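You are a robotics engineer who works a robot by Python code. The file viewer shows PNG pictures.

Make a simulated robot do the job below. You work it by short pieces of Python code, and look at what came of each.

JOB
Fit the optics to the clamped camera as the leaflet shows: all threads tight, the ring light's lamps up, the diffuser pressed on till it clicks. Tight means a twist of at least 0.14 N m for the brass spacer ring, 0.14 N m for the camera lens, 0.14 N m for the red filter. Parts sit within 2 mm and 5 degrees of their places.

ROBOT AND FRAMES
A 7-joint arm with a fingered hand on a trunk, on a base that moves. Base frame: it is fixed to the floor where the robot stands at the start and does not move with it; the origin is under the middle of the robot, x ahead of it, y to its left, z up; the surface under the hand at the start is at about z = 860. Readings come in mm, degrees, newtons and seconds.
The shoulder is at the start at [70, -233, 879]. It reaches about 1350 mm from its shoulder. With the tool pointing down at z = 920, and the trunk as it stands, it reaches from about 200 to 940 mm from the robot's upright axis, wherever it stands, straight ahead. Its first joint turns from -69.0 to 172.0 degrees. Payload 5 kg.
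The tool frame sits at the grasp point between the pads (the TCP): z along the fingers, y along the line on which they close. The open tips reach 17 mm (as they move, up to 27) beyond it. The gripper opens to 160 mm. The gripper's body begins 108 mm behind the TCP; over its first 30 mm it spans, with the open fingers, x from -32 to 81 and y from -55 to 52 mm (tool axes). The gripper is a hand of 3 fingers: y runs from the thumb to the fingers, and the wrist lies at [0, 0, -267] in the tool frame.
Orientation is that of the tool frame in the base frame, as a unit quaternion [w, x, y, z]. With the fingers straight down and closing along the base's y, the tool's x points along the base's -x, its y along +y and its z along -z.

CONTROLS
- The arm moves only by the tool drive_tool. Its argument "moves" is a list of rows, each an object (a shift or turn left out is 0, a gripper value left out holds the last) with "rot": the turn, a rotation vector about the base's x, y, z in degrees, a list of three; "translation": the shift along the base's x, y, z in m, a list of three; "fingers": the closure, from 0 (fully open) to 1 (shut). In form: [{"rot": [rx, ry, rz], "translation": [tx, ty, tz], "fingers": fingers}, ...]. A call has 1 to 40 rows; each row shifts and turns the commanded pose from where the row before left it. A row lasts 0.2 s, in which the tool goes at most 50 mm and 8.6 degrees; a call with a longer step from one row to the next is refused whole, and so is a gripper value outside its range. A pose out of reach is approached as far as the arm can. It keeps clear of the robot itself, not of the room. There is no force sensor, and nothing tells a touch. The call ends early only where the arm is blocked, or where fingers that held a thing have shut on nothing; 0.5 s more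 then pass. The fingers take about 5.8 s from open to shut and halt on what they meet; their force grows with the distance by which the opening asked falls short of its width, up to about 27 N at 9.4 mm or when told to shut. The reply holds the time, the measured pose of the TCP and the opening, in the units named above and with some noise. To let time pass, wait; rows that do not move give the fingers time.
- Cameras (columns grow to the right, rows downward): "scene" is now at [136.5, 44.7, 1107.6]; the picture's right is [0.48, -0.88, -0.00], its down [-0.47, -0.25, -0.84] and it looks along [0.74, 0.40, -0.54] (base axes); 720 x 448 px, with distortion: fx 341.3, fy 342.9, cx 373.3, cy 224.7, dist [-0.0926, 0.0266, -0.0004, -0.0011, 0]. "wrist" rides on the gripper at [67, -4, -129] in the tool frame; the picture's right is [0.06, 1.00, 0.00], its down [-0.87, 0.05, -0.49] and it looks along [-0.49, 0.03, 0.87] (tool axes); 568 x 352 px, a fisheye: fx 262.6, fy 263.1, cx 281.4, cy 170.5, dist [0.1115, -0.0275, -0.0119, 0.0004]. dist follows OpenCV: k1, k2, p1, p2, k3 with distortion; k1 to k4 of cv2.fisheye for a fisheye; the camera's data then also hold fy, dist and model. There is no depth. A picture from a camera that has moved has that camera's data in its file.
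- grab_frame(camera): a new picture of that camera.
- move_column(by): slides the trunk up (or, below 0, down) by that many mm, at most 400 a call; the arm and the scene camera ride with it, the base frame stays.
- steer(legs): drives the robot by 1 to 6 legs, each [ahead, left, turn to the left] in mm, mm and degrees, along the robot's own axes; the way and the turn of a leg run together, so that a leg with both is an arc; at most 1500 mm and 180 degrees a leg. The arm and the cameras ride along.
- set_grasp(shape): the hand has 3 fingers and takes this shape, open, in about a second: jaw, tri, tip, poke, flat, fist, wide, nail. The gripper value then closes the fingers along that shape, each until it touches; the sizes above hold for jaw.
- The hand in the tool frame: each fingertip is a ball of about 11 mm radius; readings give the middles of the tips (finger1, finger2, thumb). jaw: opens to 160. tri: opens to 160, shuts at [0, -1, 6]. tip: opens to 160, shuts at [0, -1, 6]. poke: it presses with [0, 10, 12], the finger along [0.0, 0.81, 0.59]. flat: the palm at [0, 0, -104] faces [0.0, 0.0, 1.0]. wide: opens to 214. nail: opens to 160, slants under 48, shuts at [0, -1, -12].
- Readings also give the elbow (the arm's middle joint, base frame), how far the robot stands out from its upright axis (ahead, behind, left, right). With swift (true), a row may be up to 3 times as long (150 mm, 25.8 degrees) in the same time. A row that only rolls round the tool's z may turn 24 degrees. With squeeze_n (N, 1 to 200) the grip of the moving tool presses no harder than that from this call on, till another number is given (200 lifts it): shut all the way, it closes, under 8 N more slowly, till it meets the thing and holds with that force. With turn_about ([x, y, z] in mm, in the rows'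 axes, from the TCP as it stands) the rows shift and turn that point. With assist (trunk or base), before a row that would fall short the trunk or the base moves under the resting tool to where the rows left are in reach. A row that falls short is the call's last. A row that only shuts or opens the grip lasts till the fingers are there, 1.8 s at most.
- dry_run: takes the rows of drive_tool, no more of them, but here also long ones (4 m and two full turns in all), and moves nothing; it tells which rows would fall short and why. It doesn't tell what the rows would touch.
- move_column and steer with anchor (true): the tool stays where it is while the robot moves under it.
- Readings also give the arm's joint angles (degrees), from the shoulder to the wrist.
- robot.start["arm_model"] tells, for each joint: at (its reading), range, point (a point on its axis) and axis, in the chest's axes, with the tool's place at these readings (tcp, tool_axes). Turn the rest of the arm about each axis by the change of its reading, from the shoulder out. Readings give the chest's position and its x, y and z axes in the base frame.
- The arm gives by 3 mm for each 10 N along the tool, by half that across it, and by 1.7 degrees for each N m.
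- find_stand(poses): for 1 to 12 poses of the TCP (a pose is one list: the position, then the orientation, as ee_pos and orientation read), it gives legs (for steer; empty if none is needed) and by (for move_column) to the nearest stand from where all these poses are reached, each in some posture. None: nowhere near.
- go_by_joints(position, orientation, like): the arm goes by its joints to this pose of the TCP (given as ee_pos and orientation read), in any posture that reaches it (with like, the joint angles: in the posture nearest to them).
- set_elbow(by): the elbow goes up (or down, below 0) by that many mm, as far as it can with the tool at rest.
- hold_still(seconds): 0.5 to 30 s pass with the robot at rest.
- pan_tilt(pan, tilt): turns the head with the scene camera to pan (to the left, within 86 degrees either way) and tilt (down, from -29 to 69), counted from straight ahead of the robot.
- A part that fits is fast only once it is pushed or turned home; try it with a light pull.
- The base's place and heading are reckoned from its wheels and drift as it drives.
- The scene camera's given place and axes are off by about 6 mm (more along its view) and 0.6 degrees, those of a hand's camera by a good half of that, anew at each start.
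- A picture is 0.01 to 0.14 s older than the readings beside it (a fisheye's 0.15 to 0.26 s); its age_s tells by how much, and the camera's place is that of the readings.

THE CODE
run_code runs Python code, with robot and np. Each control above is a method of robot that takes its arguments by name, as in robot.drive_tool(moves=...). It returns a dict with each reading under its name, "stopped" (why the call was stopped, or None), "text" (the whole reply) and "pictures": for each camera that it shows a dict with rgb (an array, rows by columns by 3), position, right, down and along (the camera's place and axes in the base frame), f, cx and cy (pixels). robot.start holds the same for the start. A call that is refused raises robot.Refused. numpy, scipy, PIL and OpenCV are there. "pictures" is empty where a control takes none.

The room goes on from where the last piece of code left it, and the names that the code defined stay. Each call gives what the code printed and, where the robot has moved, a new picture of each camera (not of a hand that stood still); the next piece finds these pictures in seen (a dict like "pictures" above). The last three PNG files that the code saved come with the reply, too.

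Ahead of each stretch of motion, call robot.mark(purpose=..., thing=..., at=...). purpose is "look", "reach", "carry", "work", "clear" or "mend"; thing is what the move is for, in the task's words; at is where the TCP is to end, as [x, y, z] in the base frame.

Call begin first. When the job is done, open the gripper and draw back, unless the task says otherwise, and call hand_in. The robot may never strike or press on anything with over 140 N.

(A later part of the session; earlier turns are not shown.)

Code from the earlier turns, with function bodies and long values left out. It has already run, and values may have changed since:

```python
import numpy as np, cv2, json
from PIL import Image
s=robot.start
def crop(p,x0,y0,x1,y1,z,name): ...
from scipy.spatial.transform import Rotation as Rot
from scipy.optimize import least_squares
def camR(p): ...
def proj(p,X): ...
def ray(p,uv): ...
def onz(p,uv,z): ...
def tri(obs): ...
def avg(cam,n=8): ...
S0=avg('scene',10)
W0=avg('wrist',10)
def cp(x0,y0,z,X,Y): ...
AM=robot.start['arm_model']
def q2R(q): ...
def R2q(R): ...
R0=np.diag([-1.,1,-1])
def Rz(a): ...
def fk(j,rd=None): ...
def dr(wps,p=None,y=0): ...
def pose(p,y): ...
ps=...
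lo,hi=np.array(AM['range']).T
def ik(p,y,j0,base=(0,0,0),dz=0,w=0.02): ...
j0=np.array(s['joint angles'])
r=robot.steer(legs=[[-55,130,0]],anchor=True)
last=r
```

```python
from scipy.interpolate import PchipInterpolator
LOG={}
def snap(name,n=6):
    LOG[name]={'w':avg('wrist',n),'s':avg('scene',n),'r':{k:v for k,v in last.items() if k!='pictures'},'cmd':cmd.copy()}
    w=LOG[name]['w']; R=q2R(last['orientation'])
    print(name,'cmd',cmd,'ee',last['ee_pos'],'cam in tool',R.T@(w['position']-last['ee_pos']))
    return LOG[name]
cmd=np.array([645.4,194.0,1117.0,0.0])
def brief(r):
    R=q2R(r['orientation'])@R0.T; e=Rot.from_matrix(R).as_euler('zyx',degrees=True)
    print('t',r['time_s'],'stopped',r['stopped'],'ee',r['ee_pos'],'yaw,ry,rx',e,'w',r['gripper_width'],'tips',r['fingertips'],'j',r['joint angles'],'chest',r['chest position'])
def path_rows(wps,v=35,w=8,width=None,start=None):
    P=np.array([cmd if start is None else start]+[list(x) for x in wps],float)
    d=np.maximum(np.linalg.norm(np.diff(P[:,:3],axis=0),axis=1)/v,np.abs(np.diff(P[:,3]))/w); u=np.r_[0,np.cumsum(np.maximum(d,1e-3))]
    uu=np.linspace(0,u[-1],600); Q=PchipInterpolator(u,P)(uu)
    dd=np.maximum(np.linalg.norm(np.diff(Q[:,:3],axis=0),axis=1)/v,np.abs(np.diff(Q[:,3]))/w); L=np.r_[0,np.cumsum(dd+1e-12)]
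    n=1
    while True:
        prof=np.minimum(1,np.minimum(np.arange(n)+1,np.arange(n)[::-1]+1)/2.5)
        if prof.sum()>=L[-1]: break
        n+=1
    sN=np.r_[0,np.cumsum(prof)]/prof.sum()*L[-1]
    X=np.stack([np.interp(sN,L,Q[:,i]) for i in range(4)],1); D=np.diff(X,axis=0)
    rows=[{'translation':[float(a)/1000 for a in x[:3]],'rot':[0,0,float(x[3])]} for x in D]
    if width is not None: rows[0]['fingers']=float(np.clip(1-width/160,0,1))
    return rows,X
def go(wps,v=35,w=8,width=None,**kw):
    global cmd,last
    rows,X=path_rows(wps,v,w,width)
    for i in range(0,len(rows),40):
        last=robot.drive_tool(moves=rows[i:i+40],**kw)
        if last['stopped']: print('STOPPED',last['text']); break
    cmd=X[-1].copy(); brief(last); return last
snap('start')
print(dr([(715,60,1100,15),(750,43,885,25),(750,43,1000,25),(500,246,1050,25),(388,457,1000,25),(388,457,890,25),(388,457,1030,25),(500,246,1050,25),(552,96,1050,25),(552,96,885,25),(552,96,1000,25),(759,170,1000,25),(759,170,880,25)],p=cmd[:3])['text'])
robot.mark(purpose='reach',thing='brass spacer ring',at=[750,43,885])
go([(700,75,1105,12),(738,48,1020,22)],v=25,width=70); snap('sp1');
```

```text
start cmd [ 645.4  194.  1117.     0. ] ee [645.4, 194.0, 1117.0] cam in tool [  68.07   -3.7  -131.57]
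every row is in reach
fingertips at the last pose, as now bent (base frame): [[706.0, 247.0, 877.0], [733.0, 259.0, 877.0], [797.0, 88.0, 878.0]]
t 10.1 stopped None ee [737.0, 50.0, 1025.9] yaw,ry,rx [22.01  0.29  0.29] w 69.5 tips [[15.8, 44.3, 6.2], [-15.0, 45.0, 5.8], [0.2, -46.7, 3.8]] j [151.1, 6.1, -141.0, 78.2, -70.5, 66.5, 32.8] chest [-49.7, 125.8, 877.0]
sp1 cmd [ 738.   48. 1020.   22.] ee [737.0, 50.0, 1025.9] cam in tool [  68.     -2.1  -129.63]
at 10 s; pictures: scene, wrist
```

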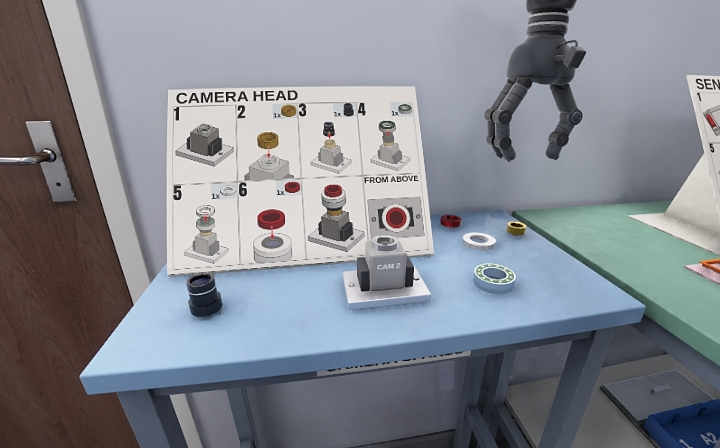

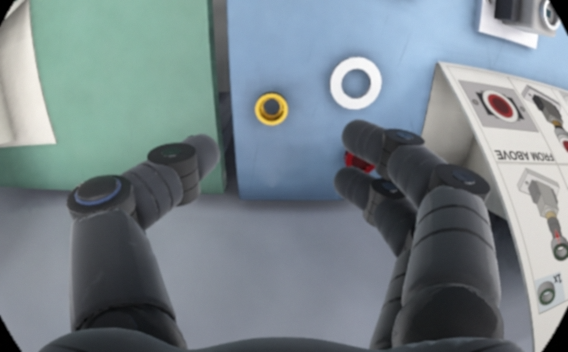

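```python
np.set_printoptions(precision=3,suppress=True,linewidth=170)
for k in LOG:
    for c in 'sw':
        p=LOG[k][c]; print(k,c,p['position'],p['right'],p['down'],p['along'])
    r=LOG[k]['r']; print('  fk',fk(r['joint angles'],r)[0][-1],r['ee_pos'],r['robot x, y, heading'],r['chest axes'],r['trunk travel left (down, up)'])
for c in seen: print(c,seen[c]['position'],seen[c]['along'])
import time
time.sleep(1.0)
for c in ('scene','wrist'):
    r=robot.grab_frame(camera=c); print(r['taken'],r['pictures'][c]['position'],r['pictures'][c]['along'])
crop(LOG['sp1']['w'],230,30,410,150,7,'a.png')
crop(LOG['sp1']['s'],430,0,630,260,4,'b.png')
crop(LOG['sp1']['w'],460,0,568,70,10,'c.png')
```

```text
start s [  94.6  152.2 1124.9] [ 0.261 -0.965 -0.002] [-0.363 -0.097 -0.927] [ 0.894  0.243 -0.376]
start w [ 577.6  189.9 1248.7] [-0.066  0.998  0.001] [0.87  0.057 0.49 ] [ 0.488  0.034 -0.872]
  fk [ 641.649  195.549 1123.205] [645.4, 194.0, 1117.0] [-53.4, 130.0, 0.1] [[1.0, 0.0027, -0.0036], [-0.0027, 1.0, 0.0011], [0.0036, -0.0011, 1.0]] [-269.0, 671.0]
sp1 s [  95.2  150.9 1124.9] [ 0.261 -0.965 -0.003] [-0.364 -0.096 -0.926] [ 0.894  0.243 -0.376]
sp1 w [ 675.4   21.9 1155.7] [-0.431  0.902  0.005] [0.788 0.373 0.49 ] [ 0.44   0.215 -0.872]
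  fk [ 734.831   50.742 1027.872] [737.0, 50.0, 1025.9] [-53.3, 129.8, 0.1] [[1.0, 0.0027, -0.004], [-0.0026, 1.0, 0.002], [0.004, -0.002, 1.0]] [-269.0, 671.0]
scene [  95.2  150.9 1124.9] [ 0.894  0.243 -0.376]
wrist [ 675.4   21.9 1155.7] [ 0.44   0.215 -0.872]
 [  95.2  150.9 1124.9] [ 0.894  0.243 -0.376]
 [ 675.4   21.9 1155.7] [ 0.44   0.215 -0.872]
at 10 s; pictures: a.png, b.png, c.png
```

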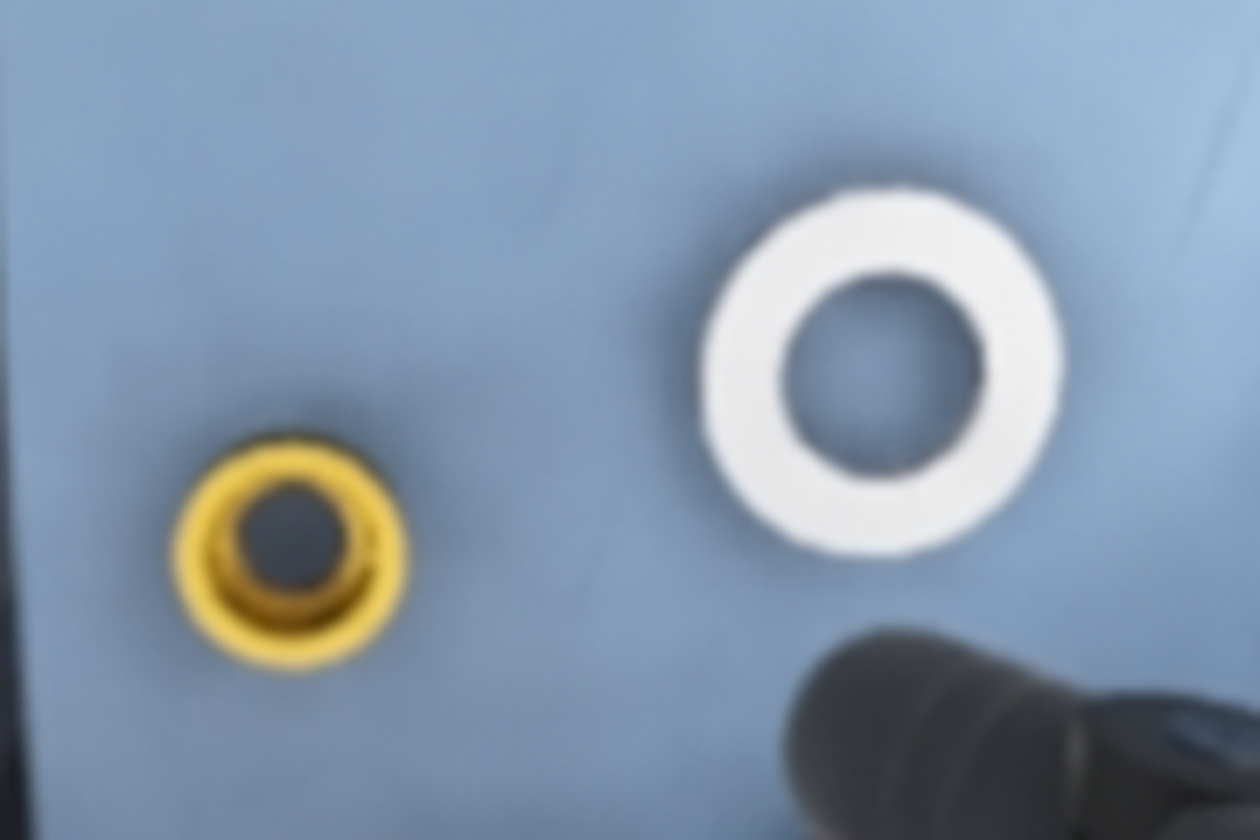

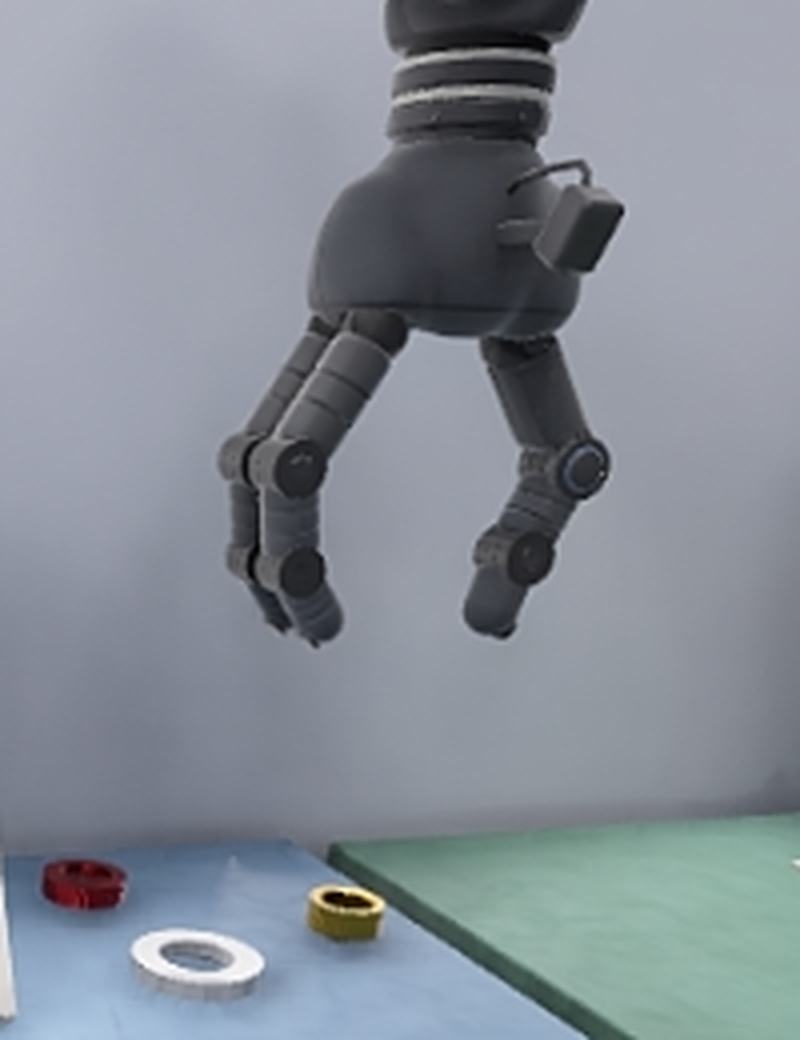

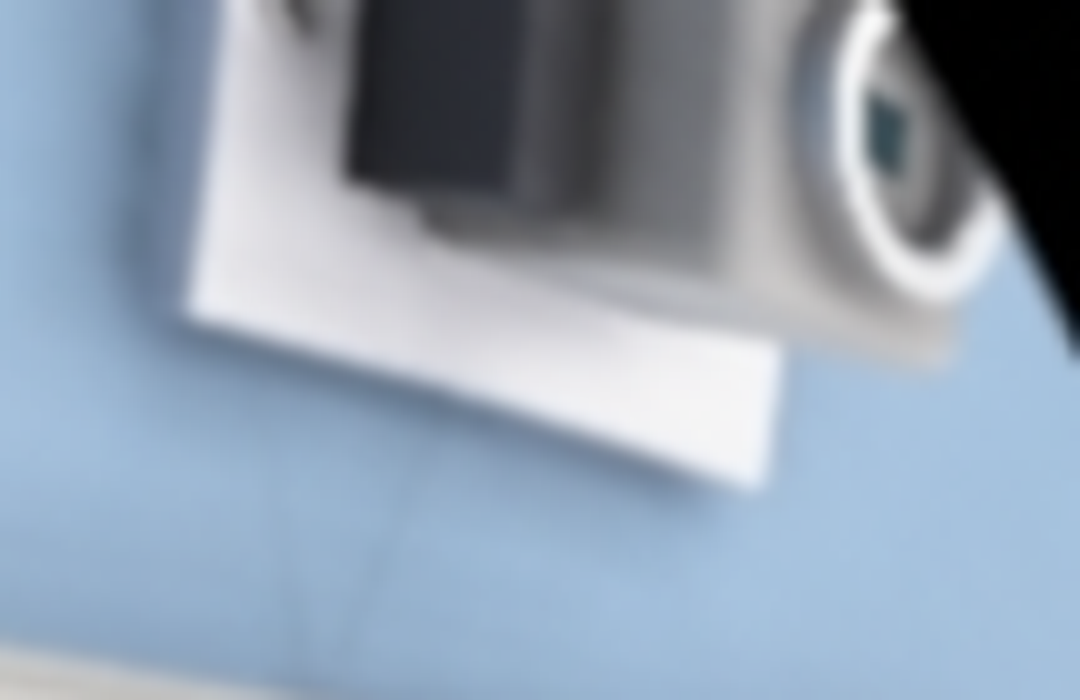

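```python
from scipy.ndimage import map_coordinates, gaussian_filter
from PIL import ImageDraw
def circ(c,r,a=None,R=None):
    a=np.linspace(0,2*np.pi,90,endpoint=False) if a is None else a
    v=np.stack([np.cos(a),np.sin(a),0*a],1)*r
    return np.array(c)+(v if R is None else v@R.T)
CH={'y':[.5,.5,-1],'g':[.33,.33,.33],'r':[1,0,0],'red':[1,-.5,-.5],'b':[0,0,1],'grn':[0,1,0]}
def edges(p,c,r,ch,sign,rng=2.5,a=None,thr=4,R=None):
    # sign +1: brighter outside
    a=np.linspace(0,2*np.pi,72,endpoint=False) if a is None else np.radians(a)
    im=p['img']@np.array(CH[ch] if isinstance(ch,str) else ch)
    uv=proj(p,circ(c,r,a,R)); t=proj(p,circ(c,r,a+1e-3,R))-uv; n=np.stack([t[:,1],-t[:,0]],1); n/=np.linalg.norm(n,axis=1)[:,None]
    o=proj(p,circ(c,r+.1,a,R))-uv; n*=np.sign((n*o).sum(1))[:,None]
    ss=np.arange(-rng-.5,rng+.51,.1); out=[]
    XY=uv[:,None,:]+ss[None,:,None]*n[:,None,:]
    PR=map_coordinates(im,[XY[...,1],XY[...,0]],order=3,mode='nearest')
    for u,m,pr in zip(uv,n,PR):
        if not(2<u[0]<im.shape[1]-3 and 2<u[1]<im.shape[0]-3): continue
        g=(pr[10:]-pr[:-10])*sign; i=np.argmax(g)
        if 0<i<len(g)-1 and g[i]>thr: out.append(u+m*ss[i+5])
    return np.array(out)
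def cres(p,E,c,r,R=None):
    a=np.linspace(0,2*np.pi,240,endpoint=False); uv=proj(p,circ(c,r,a,R))
    i=np.argmin(((E[:,None]-uv[None])**2).sum(2),1); t=uv[(i+1)%240]-uv[i-1]; t/=np.linalg.norm(t,axis=1)[:,None]
    d=E-uv[i]; return d[:,0]*t[:,1]-d[:,1]*t[:,0]
def fitc(p,c,r,ch,sign,rng=3,a=None,thr=4,fixr=False):
    c=np.array(c,float)
    for k in range(3):
        E=edges(p,c,r,ch,sign,rng if k==0 else min(rng,1.5),a,thr)
        f=lambda x:cres(p,E,[x[0],x[1],c[2]],r if fixr else x[2])
        o=least_squares(f,[c[0],c[1],r],loss='soft_l1',f_scale=.2,diff_step=1e-5); c[:2]=o.x[:2]; r=r if fixr else o.x[2]
    return c,r,E,np.median(np.abs(o.fun))
def show(p,box,z,name,circles=(),pts=(),gain=None):
    x0,y0,x1,y1=box; a=p['rgb']
    if gain: a=(255*(a/255.)**gain).astype(np.uint8)
    im=Image.fromarray(a).crop(box).resize((int((x1-x0)*z),int((y1-y0)*z)),Image.BICUBIC); d=ImageDraw.Draw(im)
    for cc in circles:
        uv=(proj(p,circ(cc[0],cc[1],R=cc[2] if len(cc)>2 else None))+.5-[x0,y0])*z
        for u in uv: d.ellipse([u[0]-1,u[1]-1,u[0]+1,u[1]+1],fill=(0,255,0))
    for E in pts:
        for u in (np.atleast_2d(E)+.5-[x0,y0])*z: d.ellipse([u[0]-1.5,u[1]-1.5,u[0]+1.5,u[1]+1.5],fill=(255,0,255))
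    if name: im.save(name)
    return im
for k,uvs,uvd in (('start',(183.8,145.5),(227.5,105.2)),('sp1',(271,109),(355.5,82.5))):
    p=LOG[k]['w']
    o=fitc(p,onz(p,uvs,878)[0],17,'y',-1); print(k,'sp',o[0],o[1],len(o[2]),o[3])
    o=fitc(p,onz(p,uvd,870)[0],28,'r',-1); print(k,'df',o[0],o[1],len(o[2]),o[3])
    o=fitc(p,onz(p,uvd,870)[0],16,'r',1); print(k,'dfi',o[0],o[1],len(o[2]),o[3])
RCT=(q2R(robot.start['orientation'])).T@camR(W0); PCT=np.array([67,-4,-129.])
def toolpose(w):
    R=camR(w)@RCT.T; return w['position']-R@PCT,R
def tp(w=None,pr=True):
    if w is None: w=robot.grab_frame(camera='wrist')['pictures']['wrist']
    p,R=toolpose(w); e=Rot.from_matrix(R@R0.T).as_euler('zyx',degrees=True)
    e[0]=cmd[3]+(e[0]-cmd[3]+180)%360-180
    if pr: print('tool',p.round(2),'yaw,ry,rx',e.round(3),'| minus cmd',(p-cmd[:3]).round(2),round(e[0]-cmd[3],3))
    return p,e
tp(W0);tp(LOG['start']['w']);tp()
go([(748,43,930,25)],v=25,width=62); tp(); snap('sp2');
```

```text
start sp [750.488  46.128 878.   ] 18.135376879248877 72 0.2907604745091071
start df [685.559 117.292 870.   ] 29.259816206398956 72 0.09893020057541382
start dfi [685.533 117.548 870.   ] 16.105913544126917 72 0.10085046078387555
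sp1 sp [751.642  47.245 878.   ] 17.743862028365562 72 0.008184940030410601
sp1 df [686.448 118.814 870.   ] 29.107352343074666 72 0.09241472591229019
sp1 dfi [686.408 118.814 870.   ] 16.406897497690476 72 0.09827869843511419
tool [ 643.94  195.5  1120.67] yaw,ry,rx [ 0.     0.115 -0.   ] | minus cmd [-94.06 147.5  100.67] -22.0
tool [ 644.11  194.45 1119.46] yaw,ry,rx [0.126 0.214 0.177] | minus cmd [-93.89 146.45  99.46] -21.874
tool [ 735.32   51.14 1026.47] yaw,ry,rx [21.871  0.341  0.252] | minus cmd [-2.68  3.14  6.47] -0.129
t 11.8 stopped None ee [747.9, 46.2, 933.4] yaw,ry,rx [25.182  0.137  0.087] w 61.5 tips [[14.8, 41.8, 6.0], [-14.9, 41.8, 6.8], [-0.2, -42.9, 4.9]] j [144.4, 12.2, -133.6, 84.8, -69.3, 54.7, 36.6] chest [-49.5, 125.4, 877.2]
tool [745.7   46.48 934.82] yaw,ry,rx [25.114  0.431  0.275] | minus cmd [-2.3   3.48  4.82] 0.114
sp2 cmd [748.  43. 930.  25.] ee [747.9, 46.2, 933.4] cam in tool [  68.463   -3.394 -130.605]
at 12 s; pictures: scene, wrist
```

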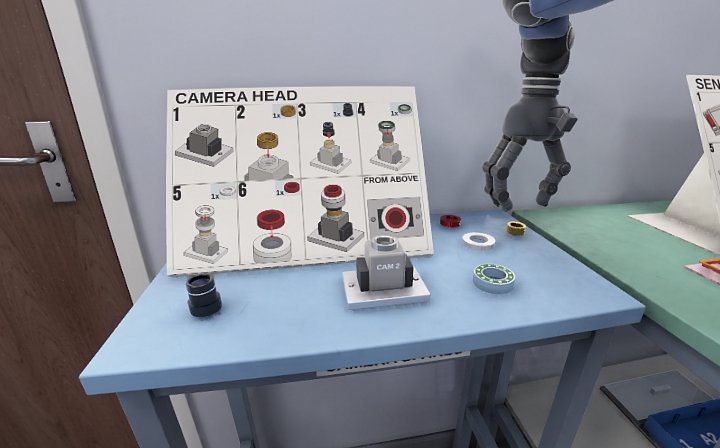

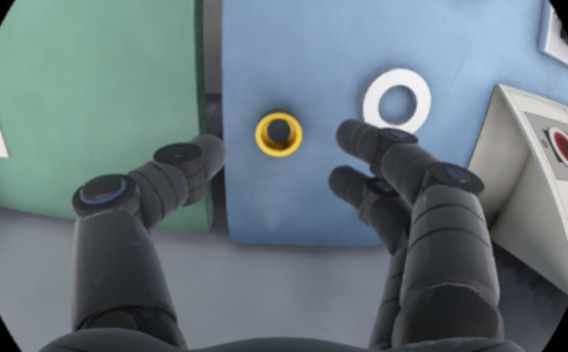

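```python
C={'sp':[751.5,47,878,17.7],'df':[686.4,118.8,870,29.1],'dfi':[686.4,118.8,870,16.4],'rl':[552,99,877,29],'red':[759,173,878,21]}
OBS=[]
def addobs(view,cam,name,ch,sign,a=None,uv=None,rng=3,thr=4,pr=True):
    p=LOG[view][cam]; c=np.array(C[name][:3],float)
    if uv is not None: c=onz(p,uv,c[2])[0]
    o=fitc(p,c,C[name][3],ch,sign,rng,a,thr)
    if pr: print(view,cam,name,o[0],round(o[1],2),len(o[2]),round(o[3],2))
    OBS.append((view,cam,name,o[2])); return o
for v in('start','sp1','sp2'): addobs(v,'w','sp','y',-1)
for v in('start','sp1'): addobs(v,'w','df','r',-1); addobs(v,'w','dfi','r',1)
addobs('sp2','w','df','r',-1,a=np.arange(70,300,5)); addobs('sp2','w','dfi','r',1)
addobs('start','w','red','red',-1)
for v in ('start','sp2'):
    addobs(v,'s','df','r',-1,uv=(479,239),rng=2); addobs(v,'s','dfi','r',1,uv=(479,239),rng=2)
show(LOG['sp2']['w'],(170,55,450,215),5,'a.png',pts=[o[3] for o in OBS if o[:2]==('sp2','w')],circles=[(C['sp'][:3],C['sp'][3])])
show(LOG['sp2']['s'],(430,200,540,300),11,'b.png',pts=[o[3] for o in OBS if o[:2]==('sp2','s')],circles=[(c[:3],c[3]) for c in C.values()])
w=LOG['sp2']['w']; p,R=toolpose(w)
cs=[]
for t in ([15,41.8,6],[-15,41.8,6],[0,-42.8,5]):
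    X=p+R@np.array(t); d=X-w['position']; d/=np.linalg.norm(d); e1=np.cross(d,[1,0,0]); e1/=np.linalg.norm(e1); cs.append((X,11,np.stack([e1,np.cross(d,e1),d],1)))
show(w,(170,95,400,215),6,'c.png',circles=cs,gain=.7)
```

```text
start w sp [750.492  46.12  878.   ] 18.13 72 0.29
sp1 w sp [751.637  47.241 878.   ] 17.74 72 0.0
sp2 w sp [752.736  48.056 878.   ] 17.6 72 0.08
start w df [685.558 117.295 870.   ] 29.26 72 0.1
start w dfi [685.535 117.547 870.   ] 16.1 72 0.1
sp1 w df [686.449 118.813 870.   ] 29.11 72 0.1
sp1 w dfi [686.411 118.816 870.   ] 16.41 72 0.1
sp2 w df [687.358 119.286 870.   ] 28.95 46 0.02
sp2 w dfi [687.329 119.232 870.   ] 16.48 72 0.1
start w red [758.17  172.532 878.   ] 20.99 72 0.1
start s df [685.737 113.104 870.   ] 29.26 72 0.09
start s dfi [685.672 113.093 870.   ] 16.56 72 0.1
sp2 s df [685.923 113.171 870.   ] 29.27 72 0.1
sp2 s dfi [686.001 113.055 870.   ] 16.49 72 0.1
at 12 s; pictures: a.png, b.png, c.png
```

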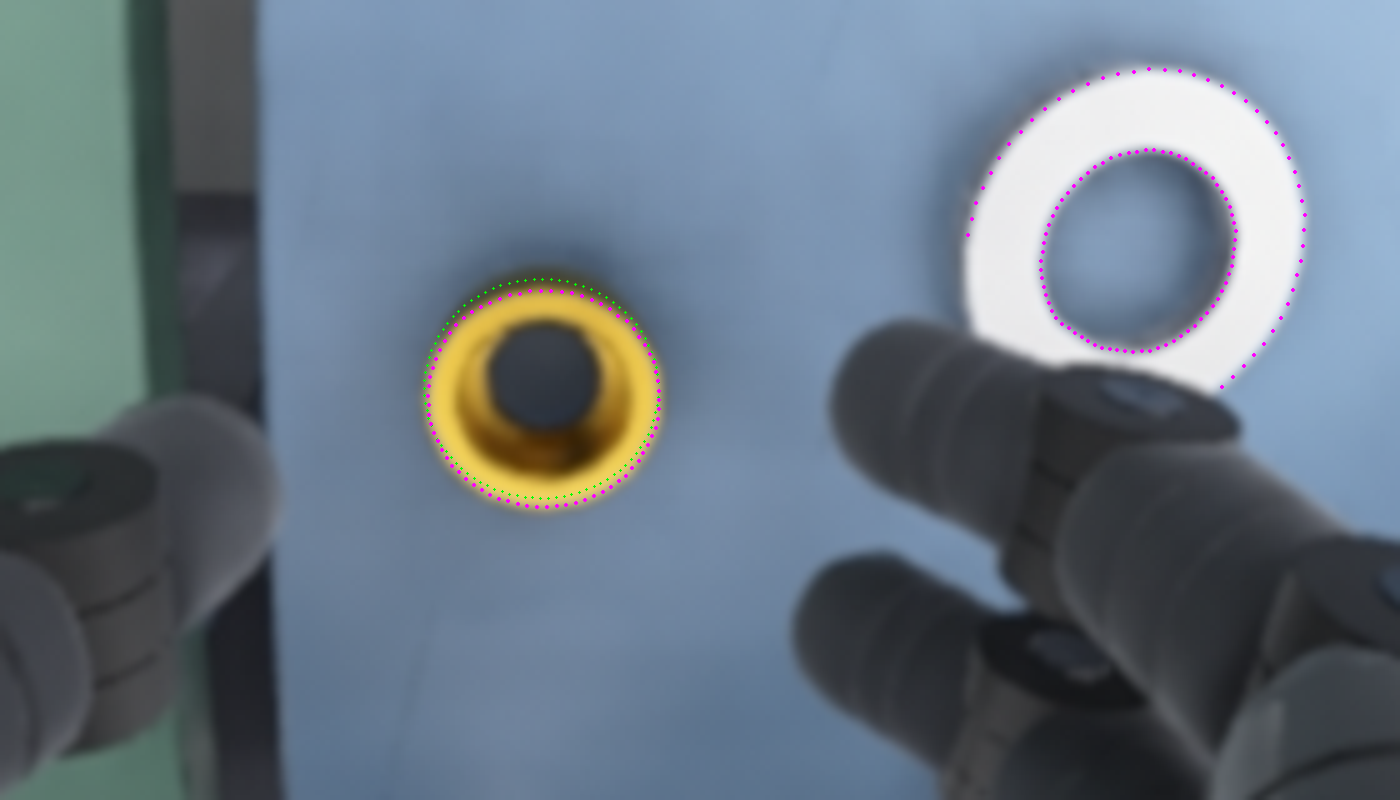

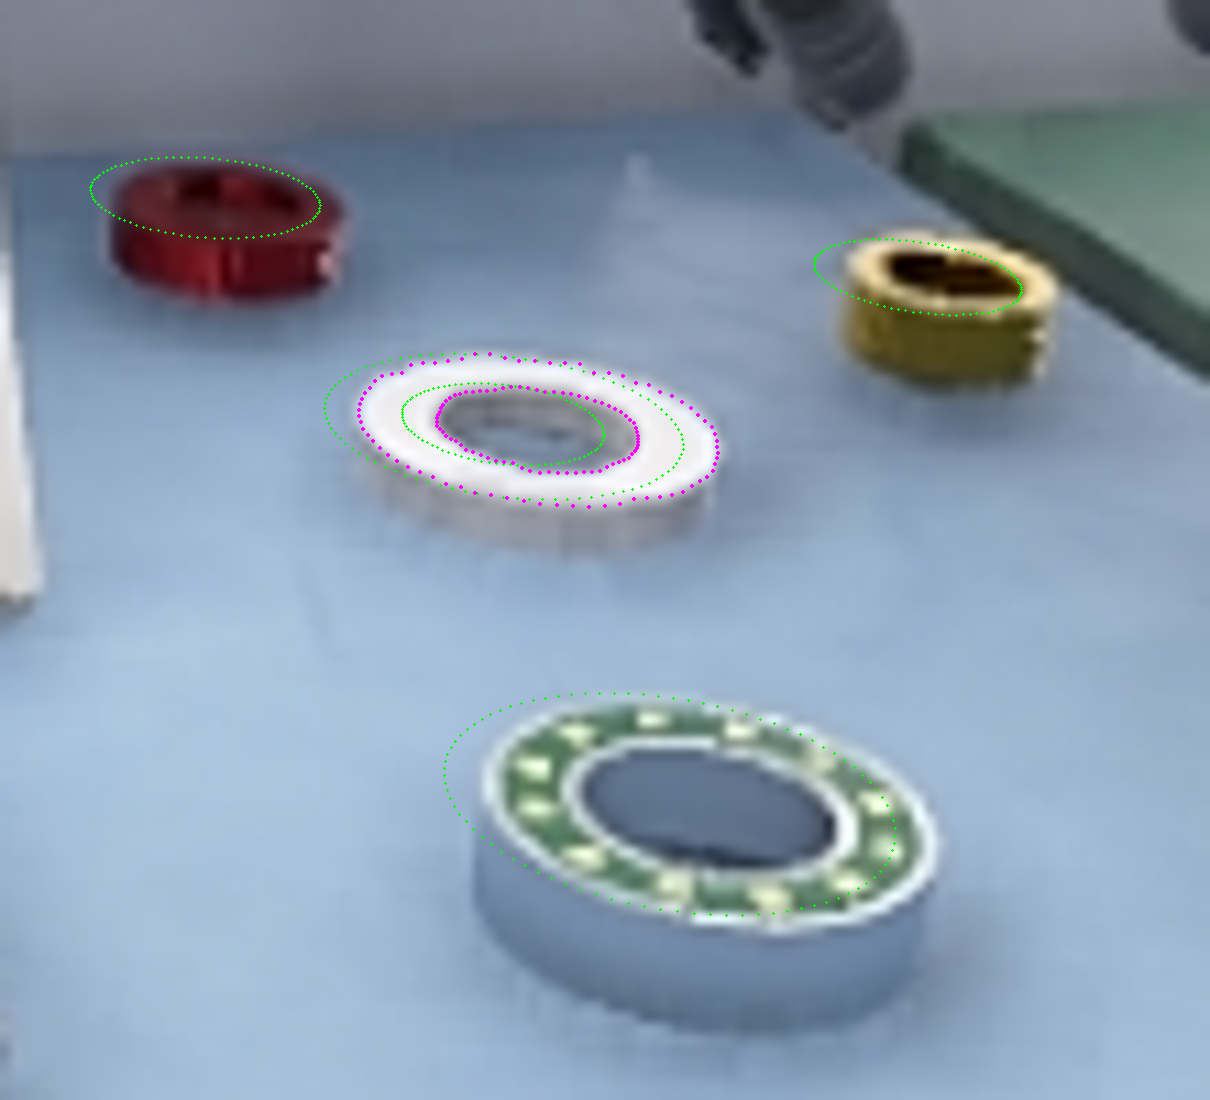

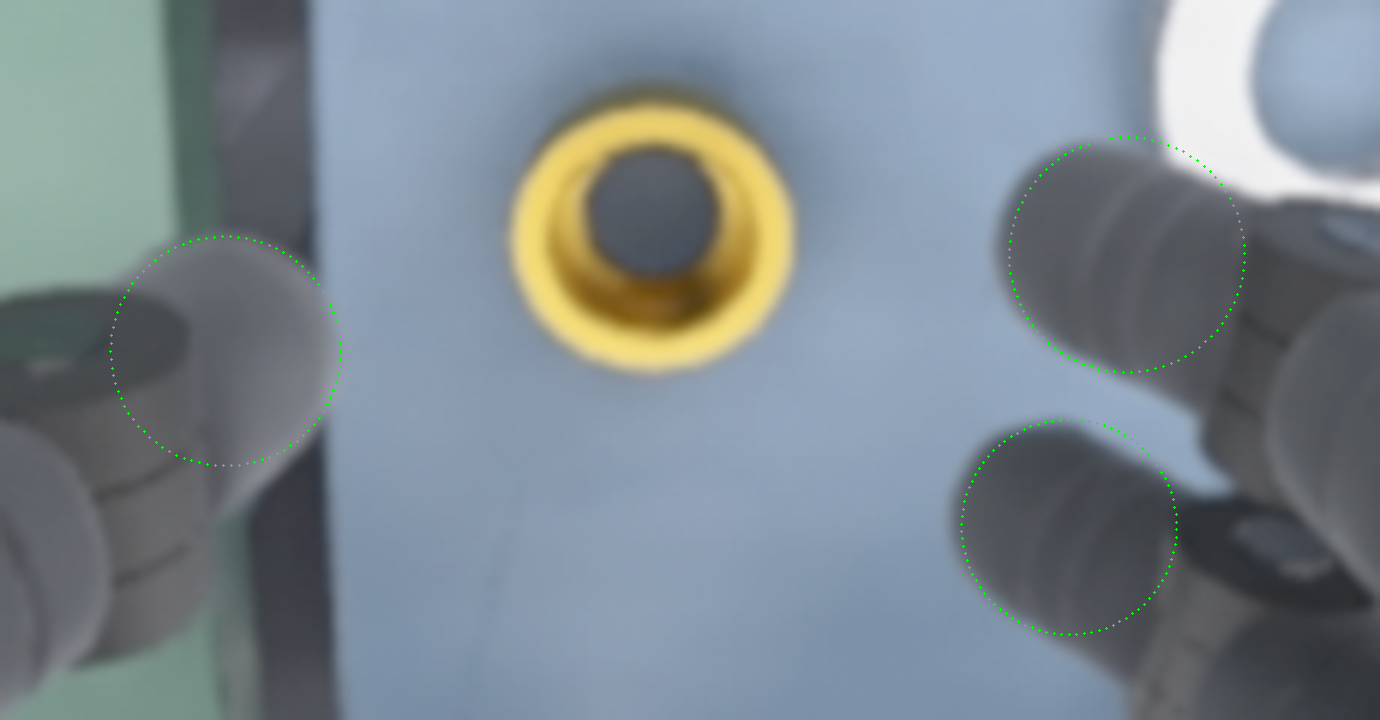

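```python
CAL={'w':np.zeros(6),'s':np.zeros(6)}
def cor(p,x=None):
    if x is None: x=CAL['w' if p['model']=='fisheye' else 's']
    R=camR(p); q=dict(p); q['position']=p['position']+R@x[:3]; R2=R@Rot.from_rotvec(np.radians(x[3:])).as_matrix()
    q['right'],q['down'],q['along']=R2.T; return q
def cres2(p,E,c,r,R=None):
    # pixel-like residual through the circle's plane
    R=np.eye(3) if R is None else R; n=R[:,2]; c=np.array(c)
    def rad(V):
        V=V@camR(p).T; t=((c-p['position'])@n)/(V@n); return np.linalg.norm(p['position']+V*t[:,None]-c,axis=1)
    a,b,d=[rad(V) for V in E]; return (a-r)/(np.hypot(b-a,d-a)/.05)
def prep(p,E):
    return [ray(p,E+o)@camR(p) for o in([0,0],[.05,0],[0,.05])]
SAME={'dfi':'df'}; INHAND=set(); COAX={}
def BA(pr=True,fixcal=False,only=None):
    ob=[o for o in OBS if only is None or o[2] in only]
    names=sorted({o[2] for o in ob}); pre=[prep(LOG[o[0]][o[1]],o[3]) for o in ob]
    x0=np.r_[CAL['w'],CAL['s'],np.concatenate([C[n] for n in names])]
    def f(x,split=False):
        c={n:x[12+4*i:16+4*i] for i,n in enumerate(names)}; out=[]
        for o,E in zip(ob,pre):
            p=cor(LOG[o[0]][o[1]],x[:6] if o[1]=='w' else x[6:12]); k=c[o[2]]
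            if o[2] in INHAND:
                tp_,R=toolpose(LOG[o[0]]['w']); e=cres2(p,E,tp_+R@k[:3],k[3],R)
            else: e=cres2(p,E,k[:3],k[3])
            out.append(e)
        if split: return out
        out=[np.sign(e)*np.sqrt(2*(np.sqrt(1+(e/.25)**2)-1))*.25/.5 for e in out]
        if fixcal: out.append((x[:12]-x0[:12])*1e3)
        else: out+= [x[:6]/[2,2,3,.3,.3,.3],x[6:12]/[4,4,6,.5,.5,.5]]
        for a,b in SAME.items():
            if a in c and b in c: out.append((c[a][:3]-c[b][:3])*20)
        for a,b in COAX.items():
            if a in c and b in c: out.append((c[a][:2]-c[b][:2])*10)
        out.append((x[12:]-x0[12:])/30)
        return np.concatenate(out)
    o=least_squares(f,x0,method='lm'); x=o.x; sd=np.sqrt(np.diag(np.linalg.inv(o.jac.T@o.jac)))
    CAL['w']=x[:6];CAL['s']=x[6:12]
    if pr: print('w',x[:6],sd[:6]);print('s',x[6:12],sd[6:12])
    for i,n in enumerate(names):
        C[n]=list(x[12+4*i:16+4*i]); 
        if pr: print(n,x[12+4*i:16+4*i].round(2),sd[12+4*i:16+4*i].round(2))
    if pr: print([(a[0],a[1],a[2],round(float(np.sqrt(np.mean(e**2))),2)) for a,e in zip(ob,f(x,True))])
for v in('start','sp2'):
    addobs(v,'s','sp','r',-1,uv=(516,224.5),rng=1.5)
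C['rli']=[552,99,877,17]; SAME['rli']='rl'
addobs('start','w','rl','r',-1,a=np.arange(-100,100,5),uv=(212.9,10),rng=1.5)
addobs('start','w','rli','r',1,a=np.arange(-110,110,5),uv=(212.9,10),rng=1.5)
addobs('sp2','s','rl','r',-1,uv=(494,273.5),rng=1.2);addobs('sp2','s','rli','r',1,uv=(494,273.3),rng=1.2)
BA()
p=cor(LOG['sp2']['s'])
cs=[(c[:3],c[3]) for c in C.values()]
for n,hs in (('sp',[14]),('df',[8]),('rl',[16]),('red',[12])):
    for h in hs: cs.append((np.array(C[n][:3])-[0,0,h],C[n][3]))
show(p,(430,200,540,300),11,'b.png',circles=cs)
```

```text
start s sp [753.849  40.601 878.   ] 17.88 72 0.15
sp2 s sp [754.057  40.683 878.   ] 17.92 72 0.1
start w rl [551.601  98.438 877.   ] 29.71 40 0.0
start w rli [551.85   98.601 877.   ] 15.79 44 0.02
sp2 s rl [550.745  93.893 877.   ] 29.51 67 0.21
sp2 s rli [550.555  93.889 877.   ] 16.29 72 0.1
w [-0.279 -5.023 -4.637 -0.625  0.014 -0.112] [1.324 1.366 2.211 0.067 0.082 0.124]
s [-3.328 -2.652  2.243 -0.156  0.027 -0.045] [2.403 2.408 2.433 0.166 0.141 0.161]
df [683.4  116.82 871.98  29.11] [0.96 1.16 2.27 0.08]
dfi [683.38 116.81 871.97  16.42] [0.96 1.16 2.27 0.05]
red [757.71 171.95 877.41  21.29] [13.45  1.59 26.77  1.54]
rl [549.37  97.89 879.17  29.5 ] [1.14 1.4  2.23 0.13]
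rli [549.36  97.9  879.16  15.95] [1.14 1.4  2.23 0.11]
sp [748.61  45.43 880.84  17.68] [0.97 1.11 2.3  0.06]
[('start', 'w', 'sp', 0.47), ('sp1', 'w', 'sp', 0.19), ('sp2', 'w', 'sp', 0.17), ('start', 'w', 'df', 0.22), ('start', 'w', 'dfi', 0.22), ('sp1', 'w', 'df', 0.14), ('sp1', 'w', 'dfi', 0.15), ('sp2', 'w', 'df', 0.18), ('sp2', 'w', 'dfi', 0.21), ('start', 'w', 'red', 0.4), ('start', 's', 'df', 0.13), ('start', 's', 'dfi', 0.15), ('sp2', 's', 'df', 0.14), ('sp2', 's', 'dfi', 0.14), ('start', 's', 'sp', 0.25), ('sp2', 's', 'sp', 0.2), ('start', 'w', 'rl', 0.11), ('start', 'w', 'rli', 0.15), ('sp2', 's', 'rl', 0.35), ('sp2', 's', 'rli', 0.22)]
at 12 s; pictures: b.png
```

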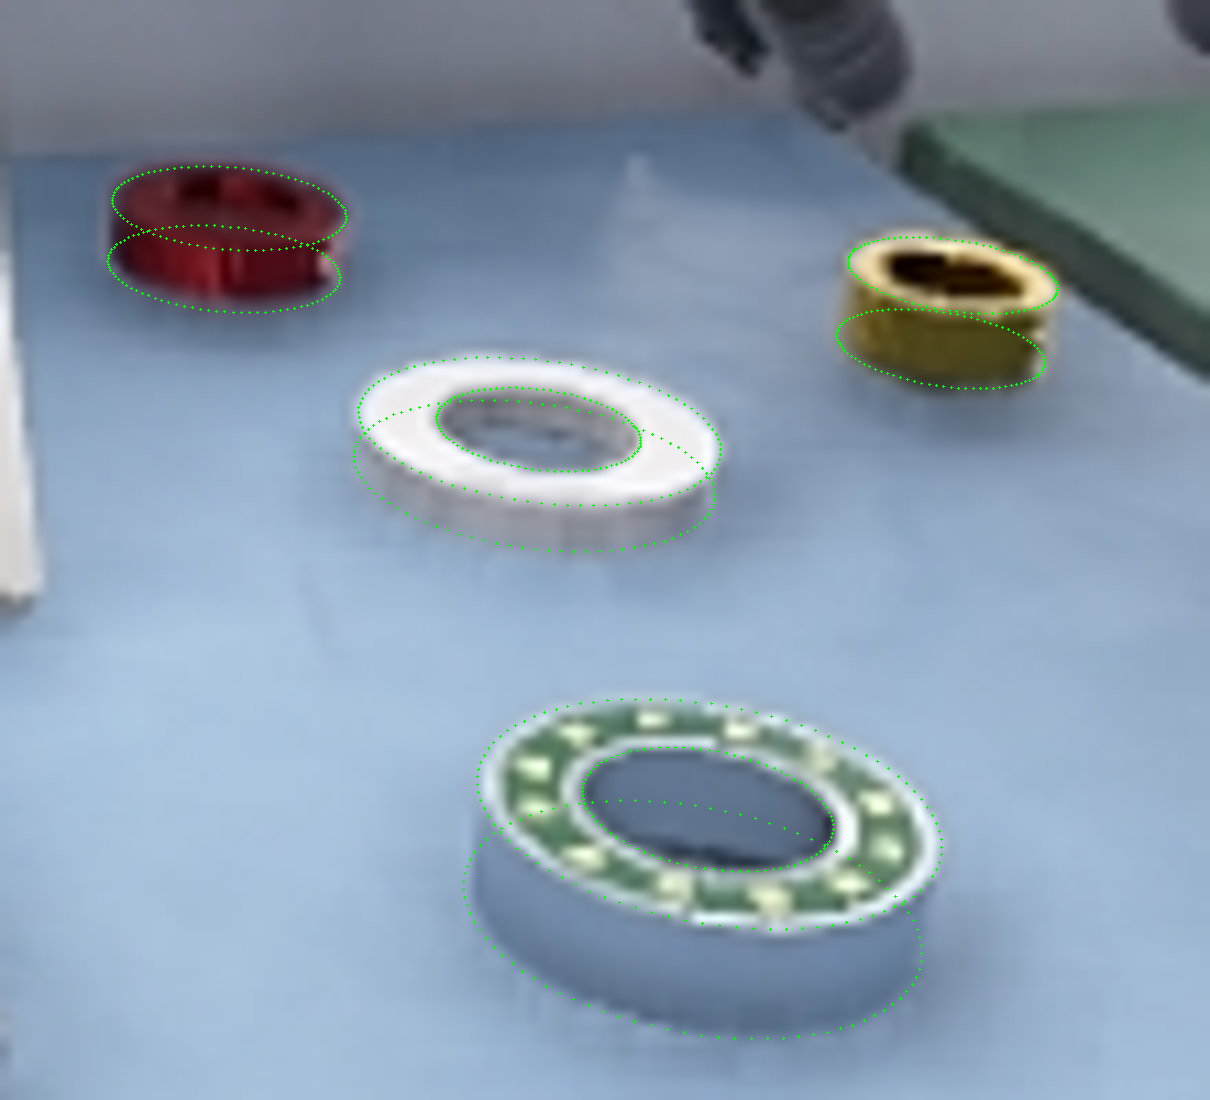

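```python
def tipcircles(w,width,pw=None):
    p,R=toolpose(w); cs=[]; pw=w if pw is None else pw
    for t in ([15,width/2+10.6,6.2],[-15,width/2+10.6,6.2],[0,-width/2-11.9,4.9]):
        X=p+R@np.array(t); d=X-pw['position']; d/=np.linalg.norm(d); e1=np.cross(d,[1,0,.3]); e1/=np.linalg.norm(e1); cs.append((X,10.6 if t[0] else 11.9,np.stack([e1,np.cross(d,e1),d],1)))
    return cs
def stack(ims,name,horiz=False):
    if horiz: W=sum(i.width for i in ims);H=max(i.height for i in ims)
    else: W=max(i.width for i in ims);H=sum(i.height for i in ims)
    o=Image.new('RGB',(W,H));k=0
    for i in ims:
        o.paste(i,(k,0) if horiz else (0,k)); k+=i.width if horiz else i.height
    if name:o.save(name)
    return o
w=LOG['start']['w']; cs=tipcircles(w,160)
stack([stack([show(q,(80,110,170,190),8,None,circles=cs,gain=.7),show(q,(385,110,475,220),8,None,circles=cs,gain=.7)],None,True) for q in (w,)],'a.png')
ims=[]
for v,wd,box in(('start',160,(370,60,530,115)),('sp1',69.5,(450,120,610,175)),('sp2',61.5,(450,170,610,245))):
    q=cor(LOG[v]['s']); ims.append(show(q,box,8,None,circles=tipcircles(LOG[v]['w'],wd,q),gain=.7))
stack(ims,'b.png');
```

```text
at 12 s; pictures: a.png, b.png
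```

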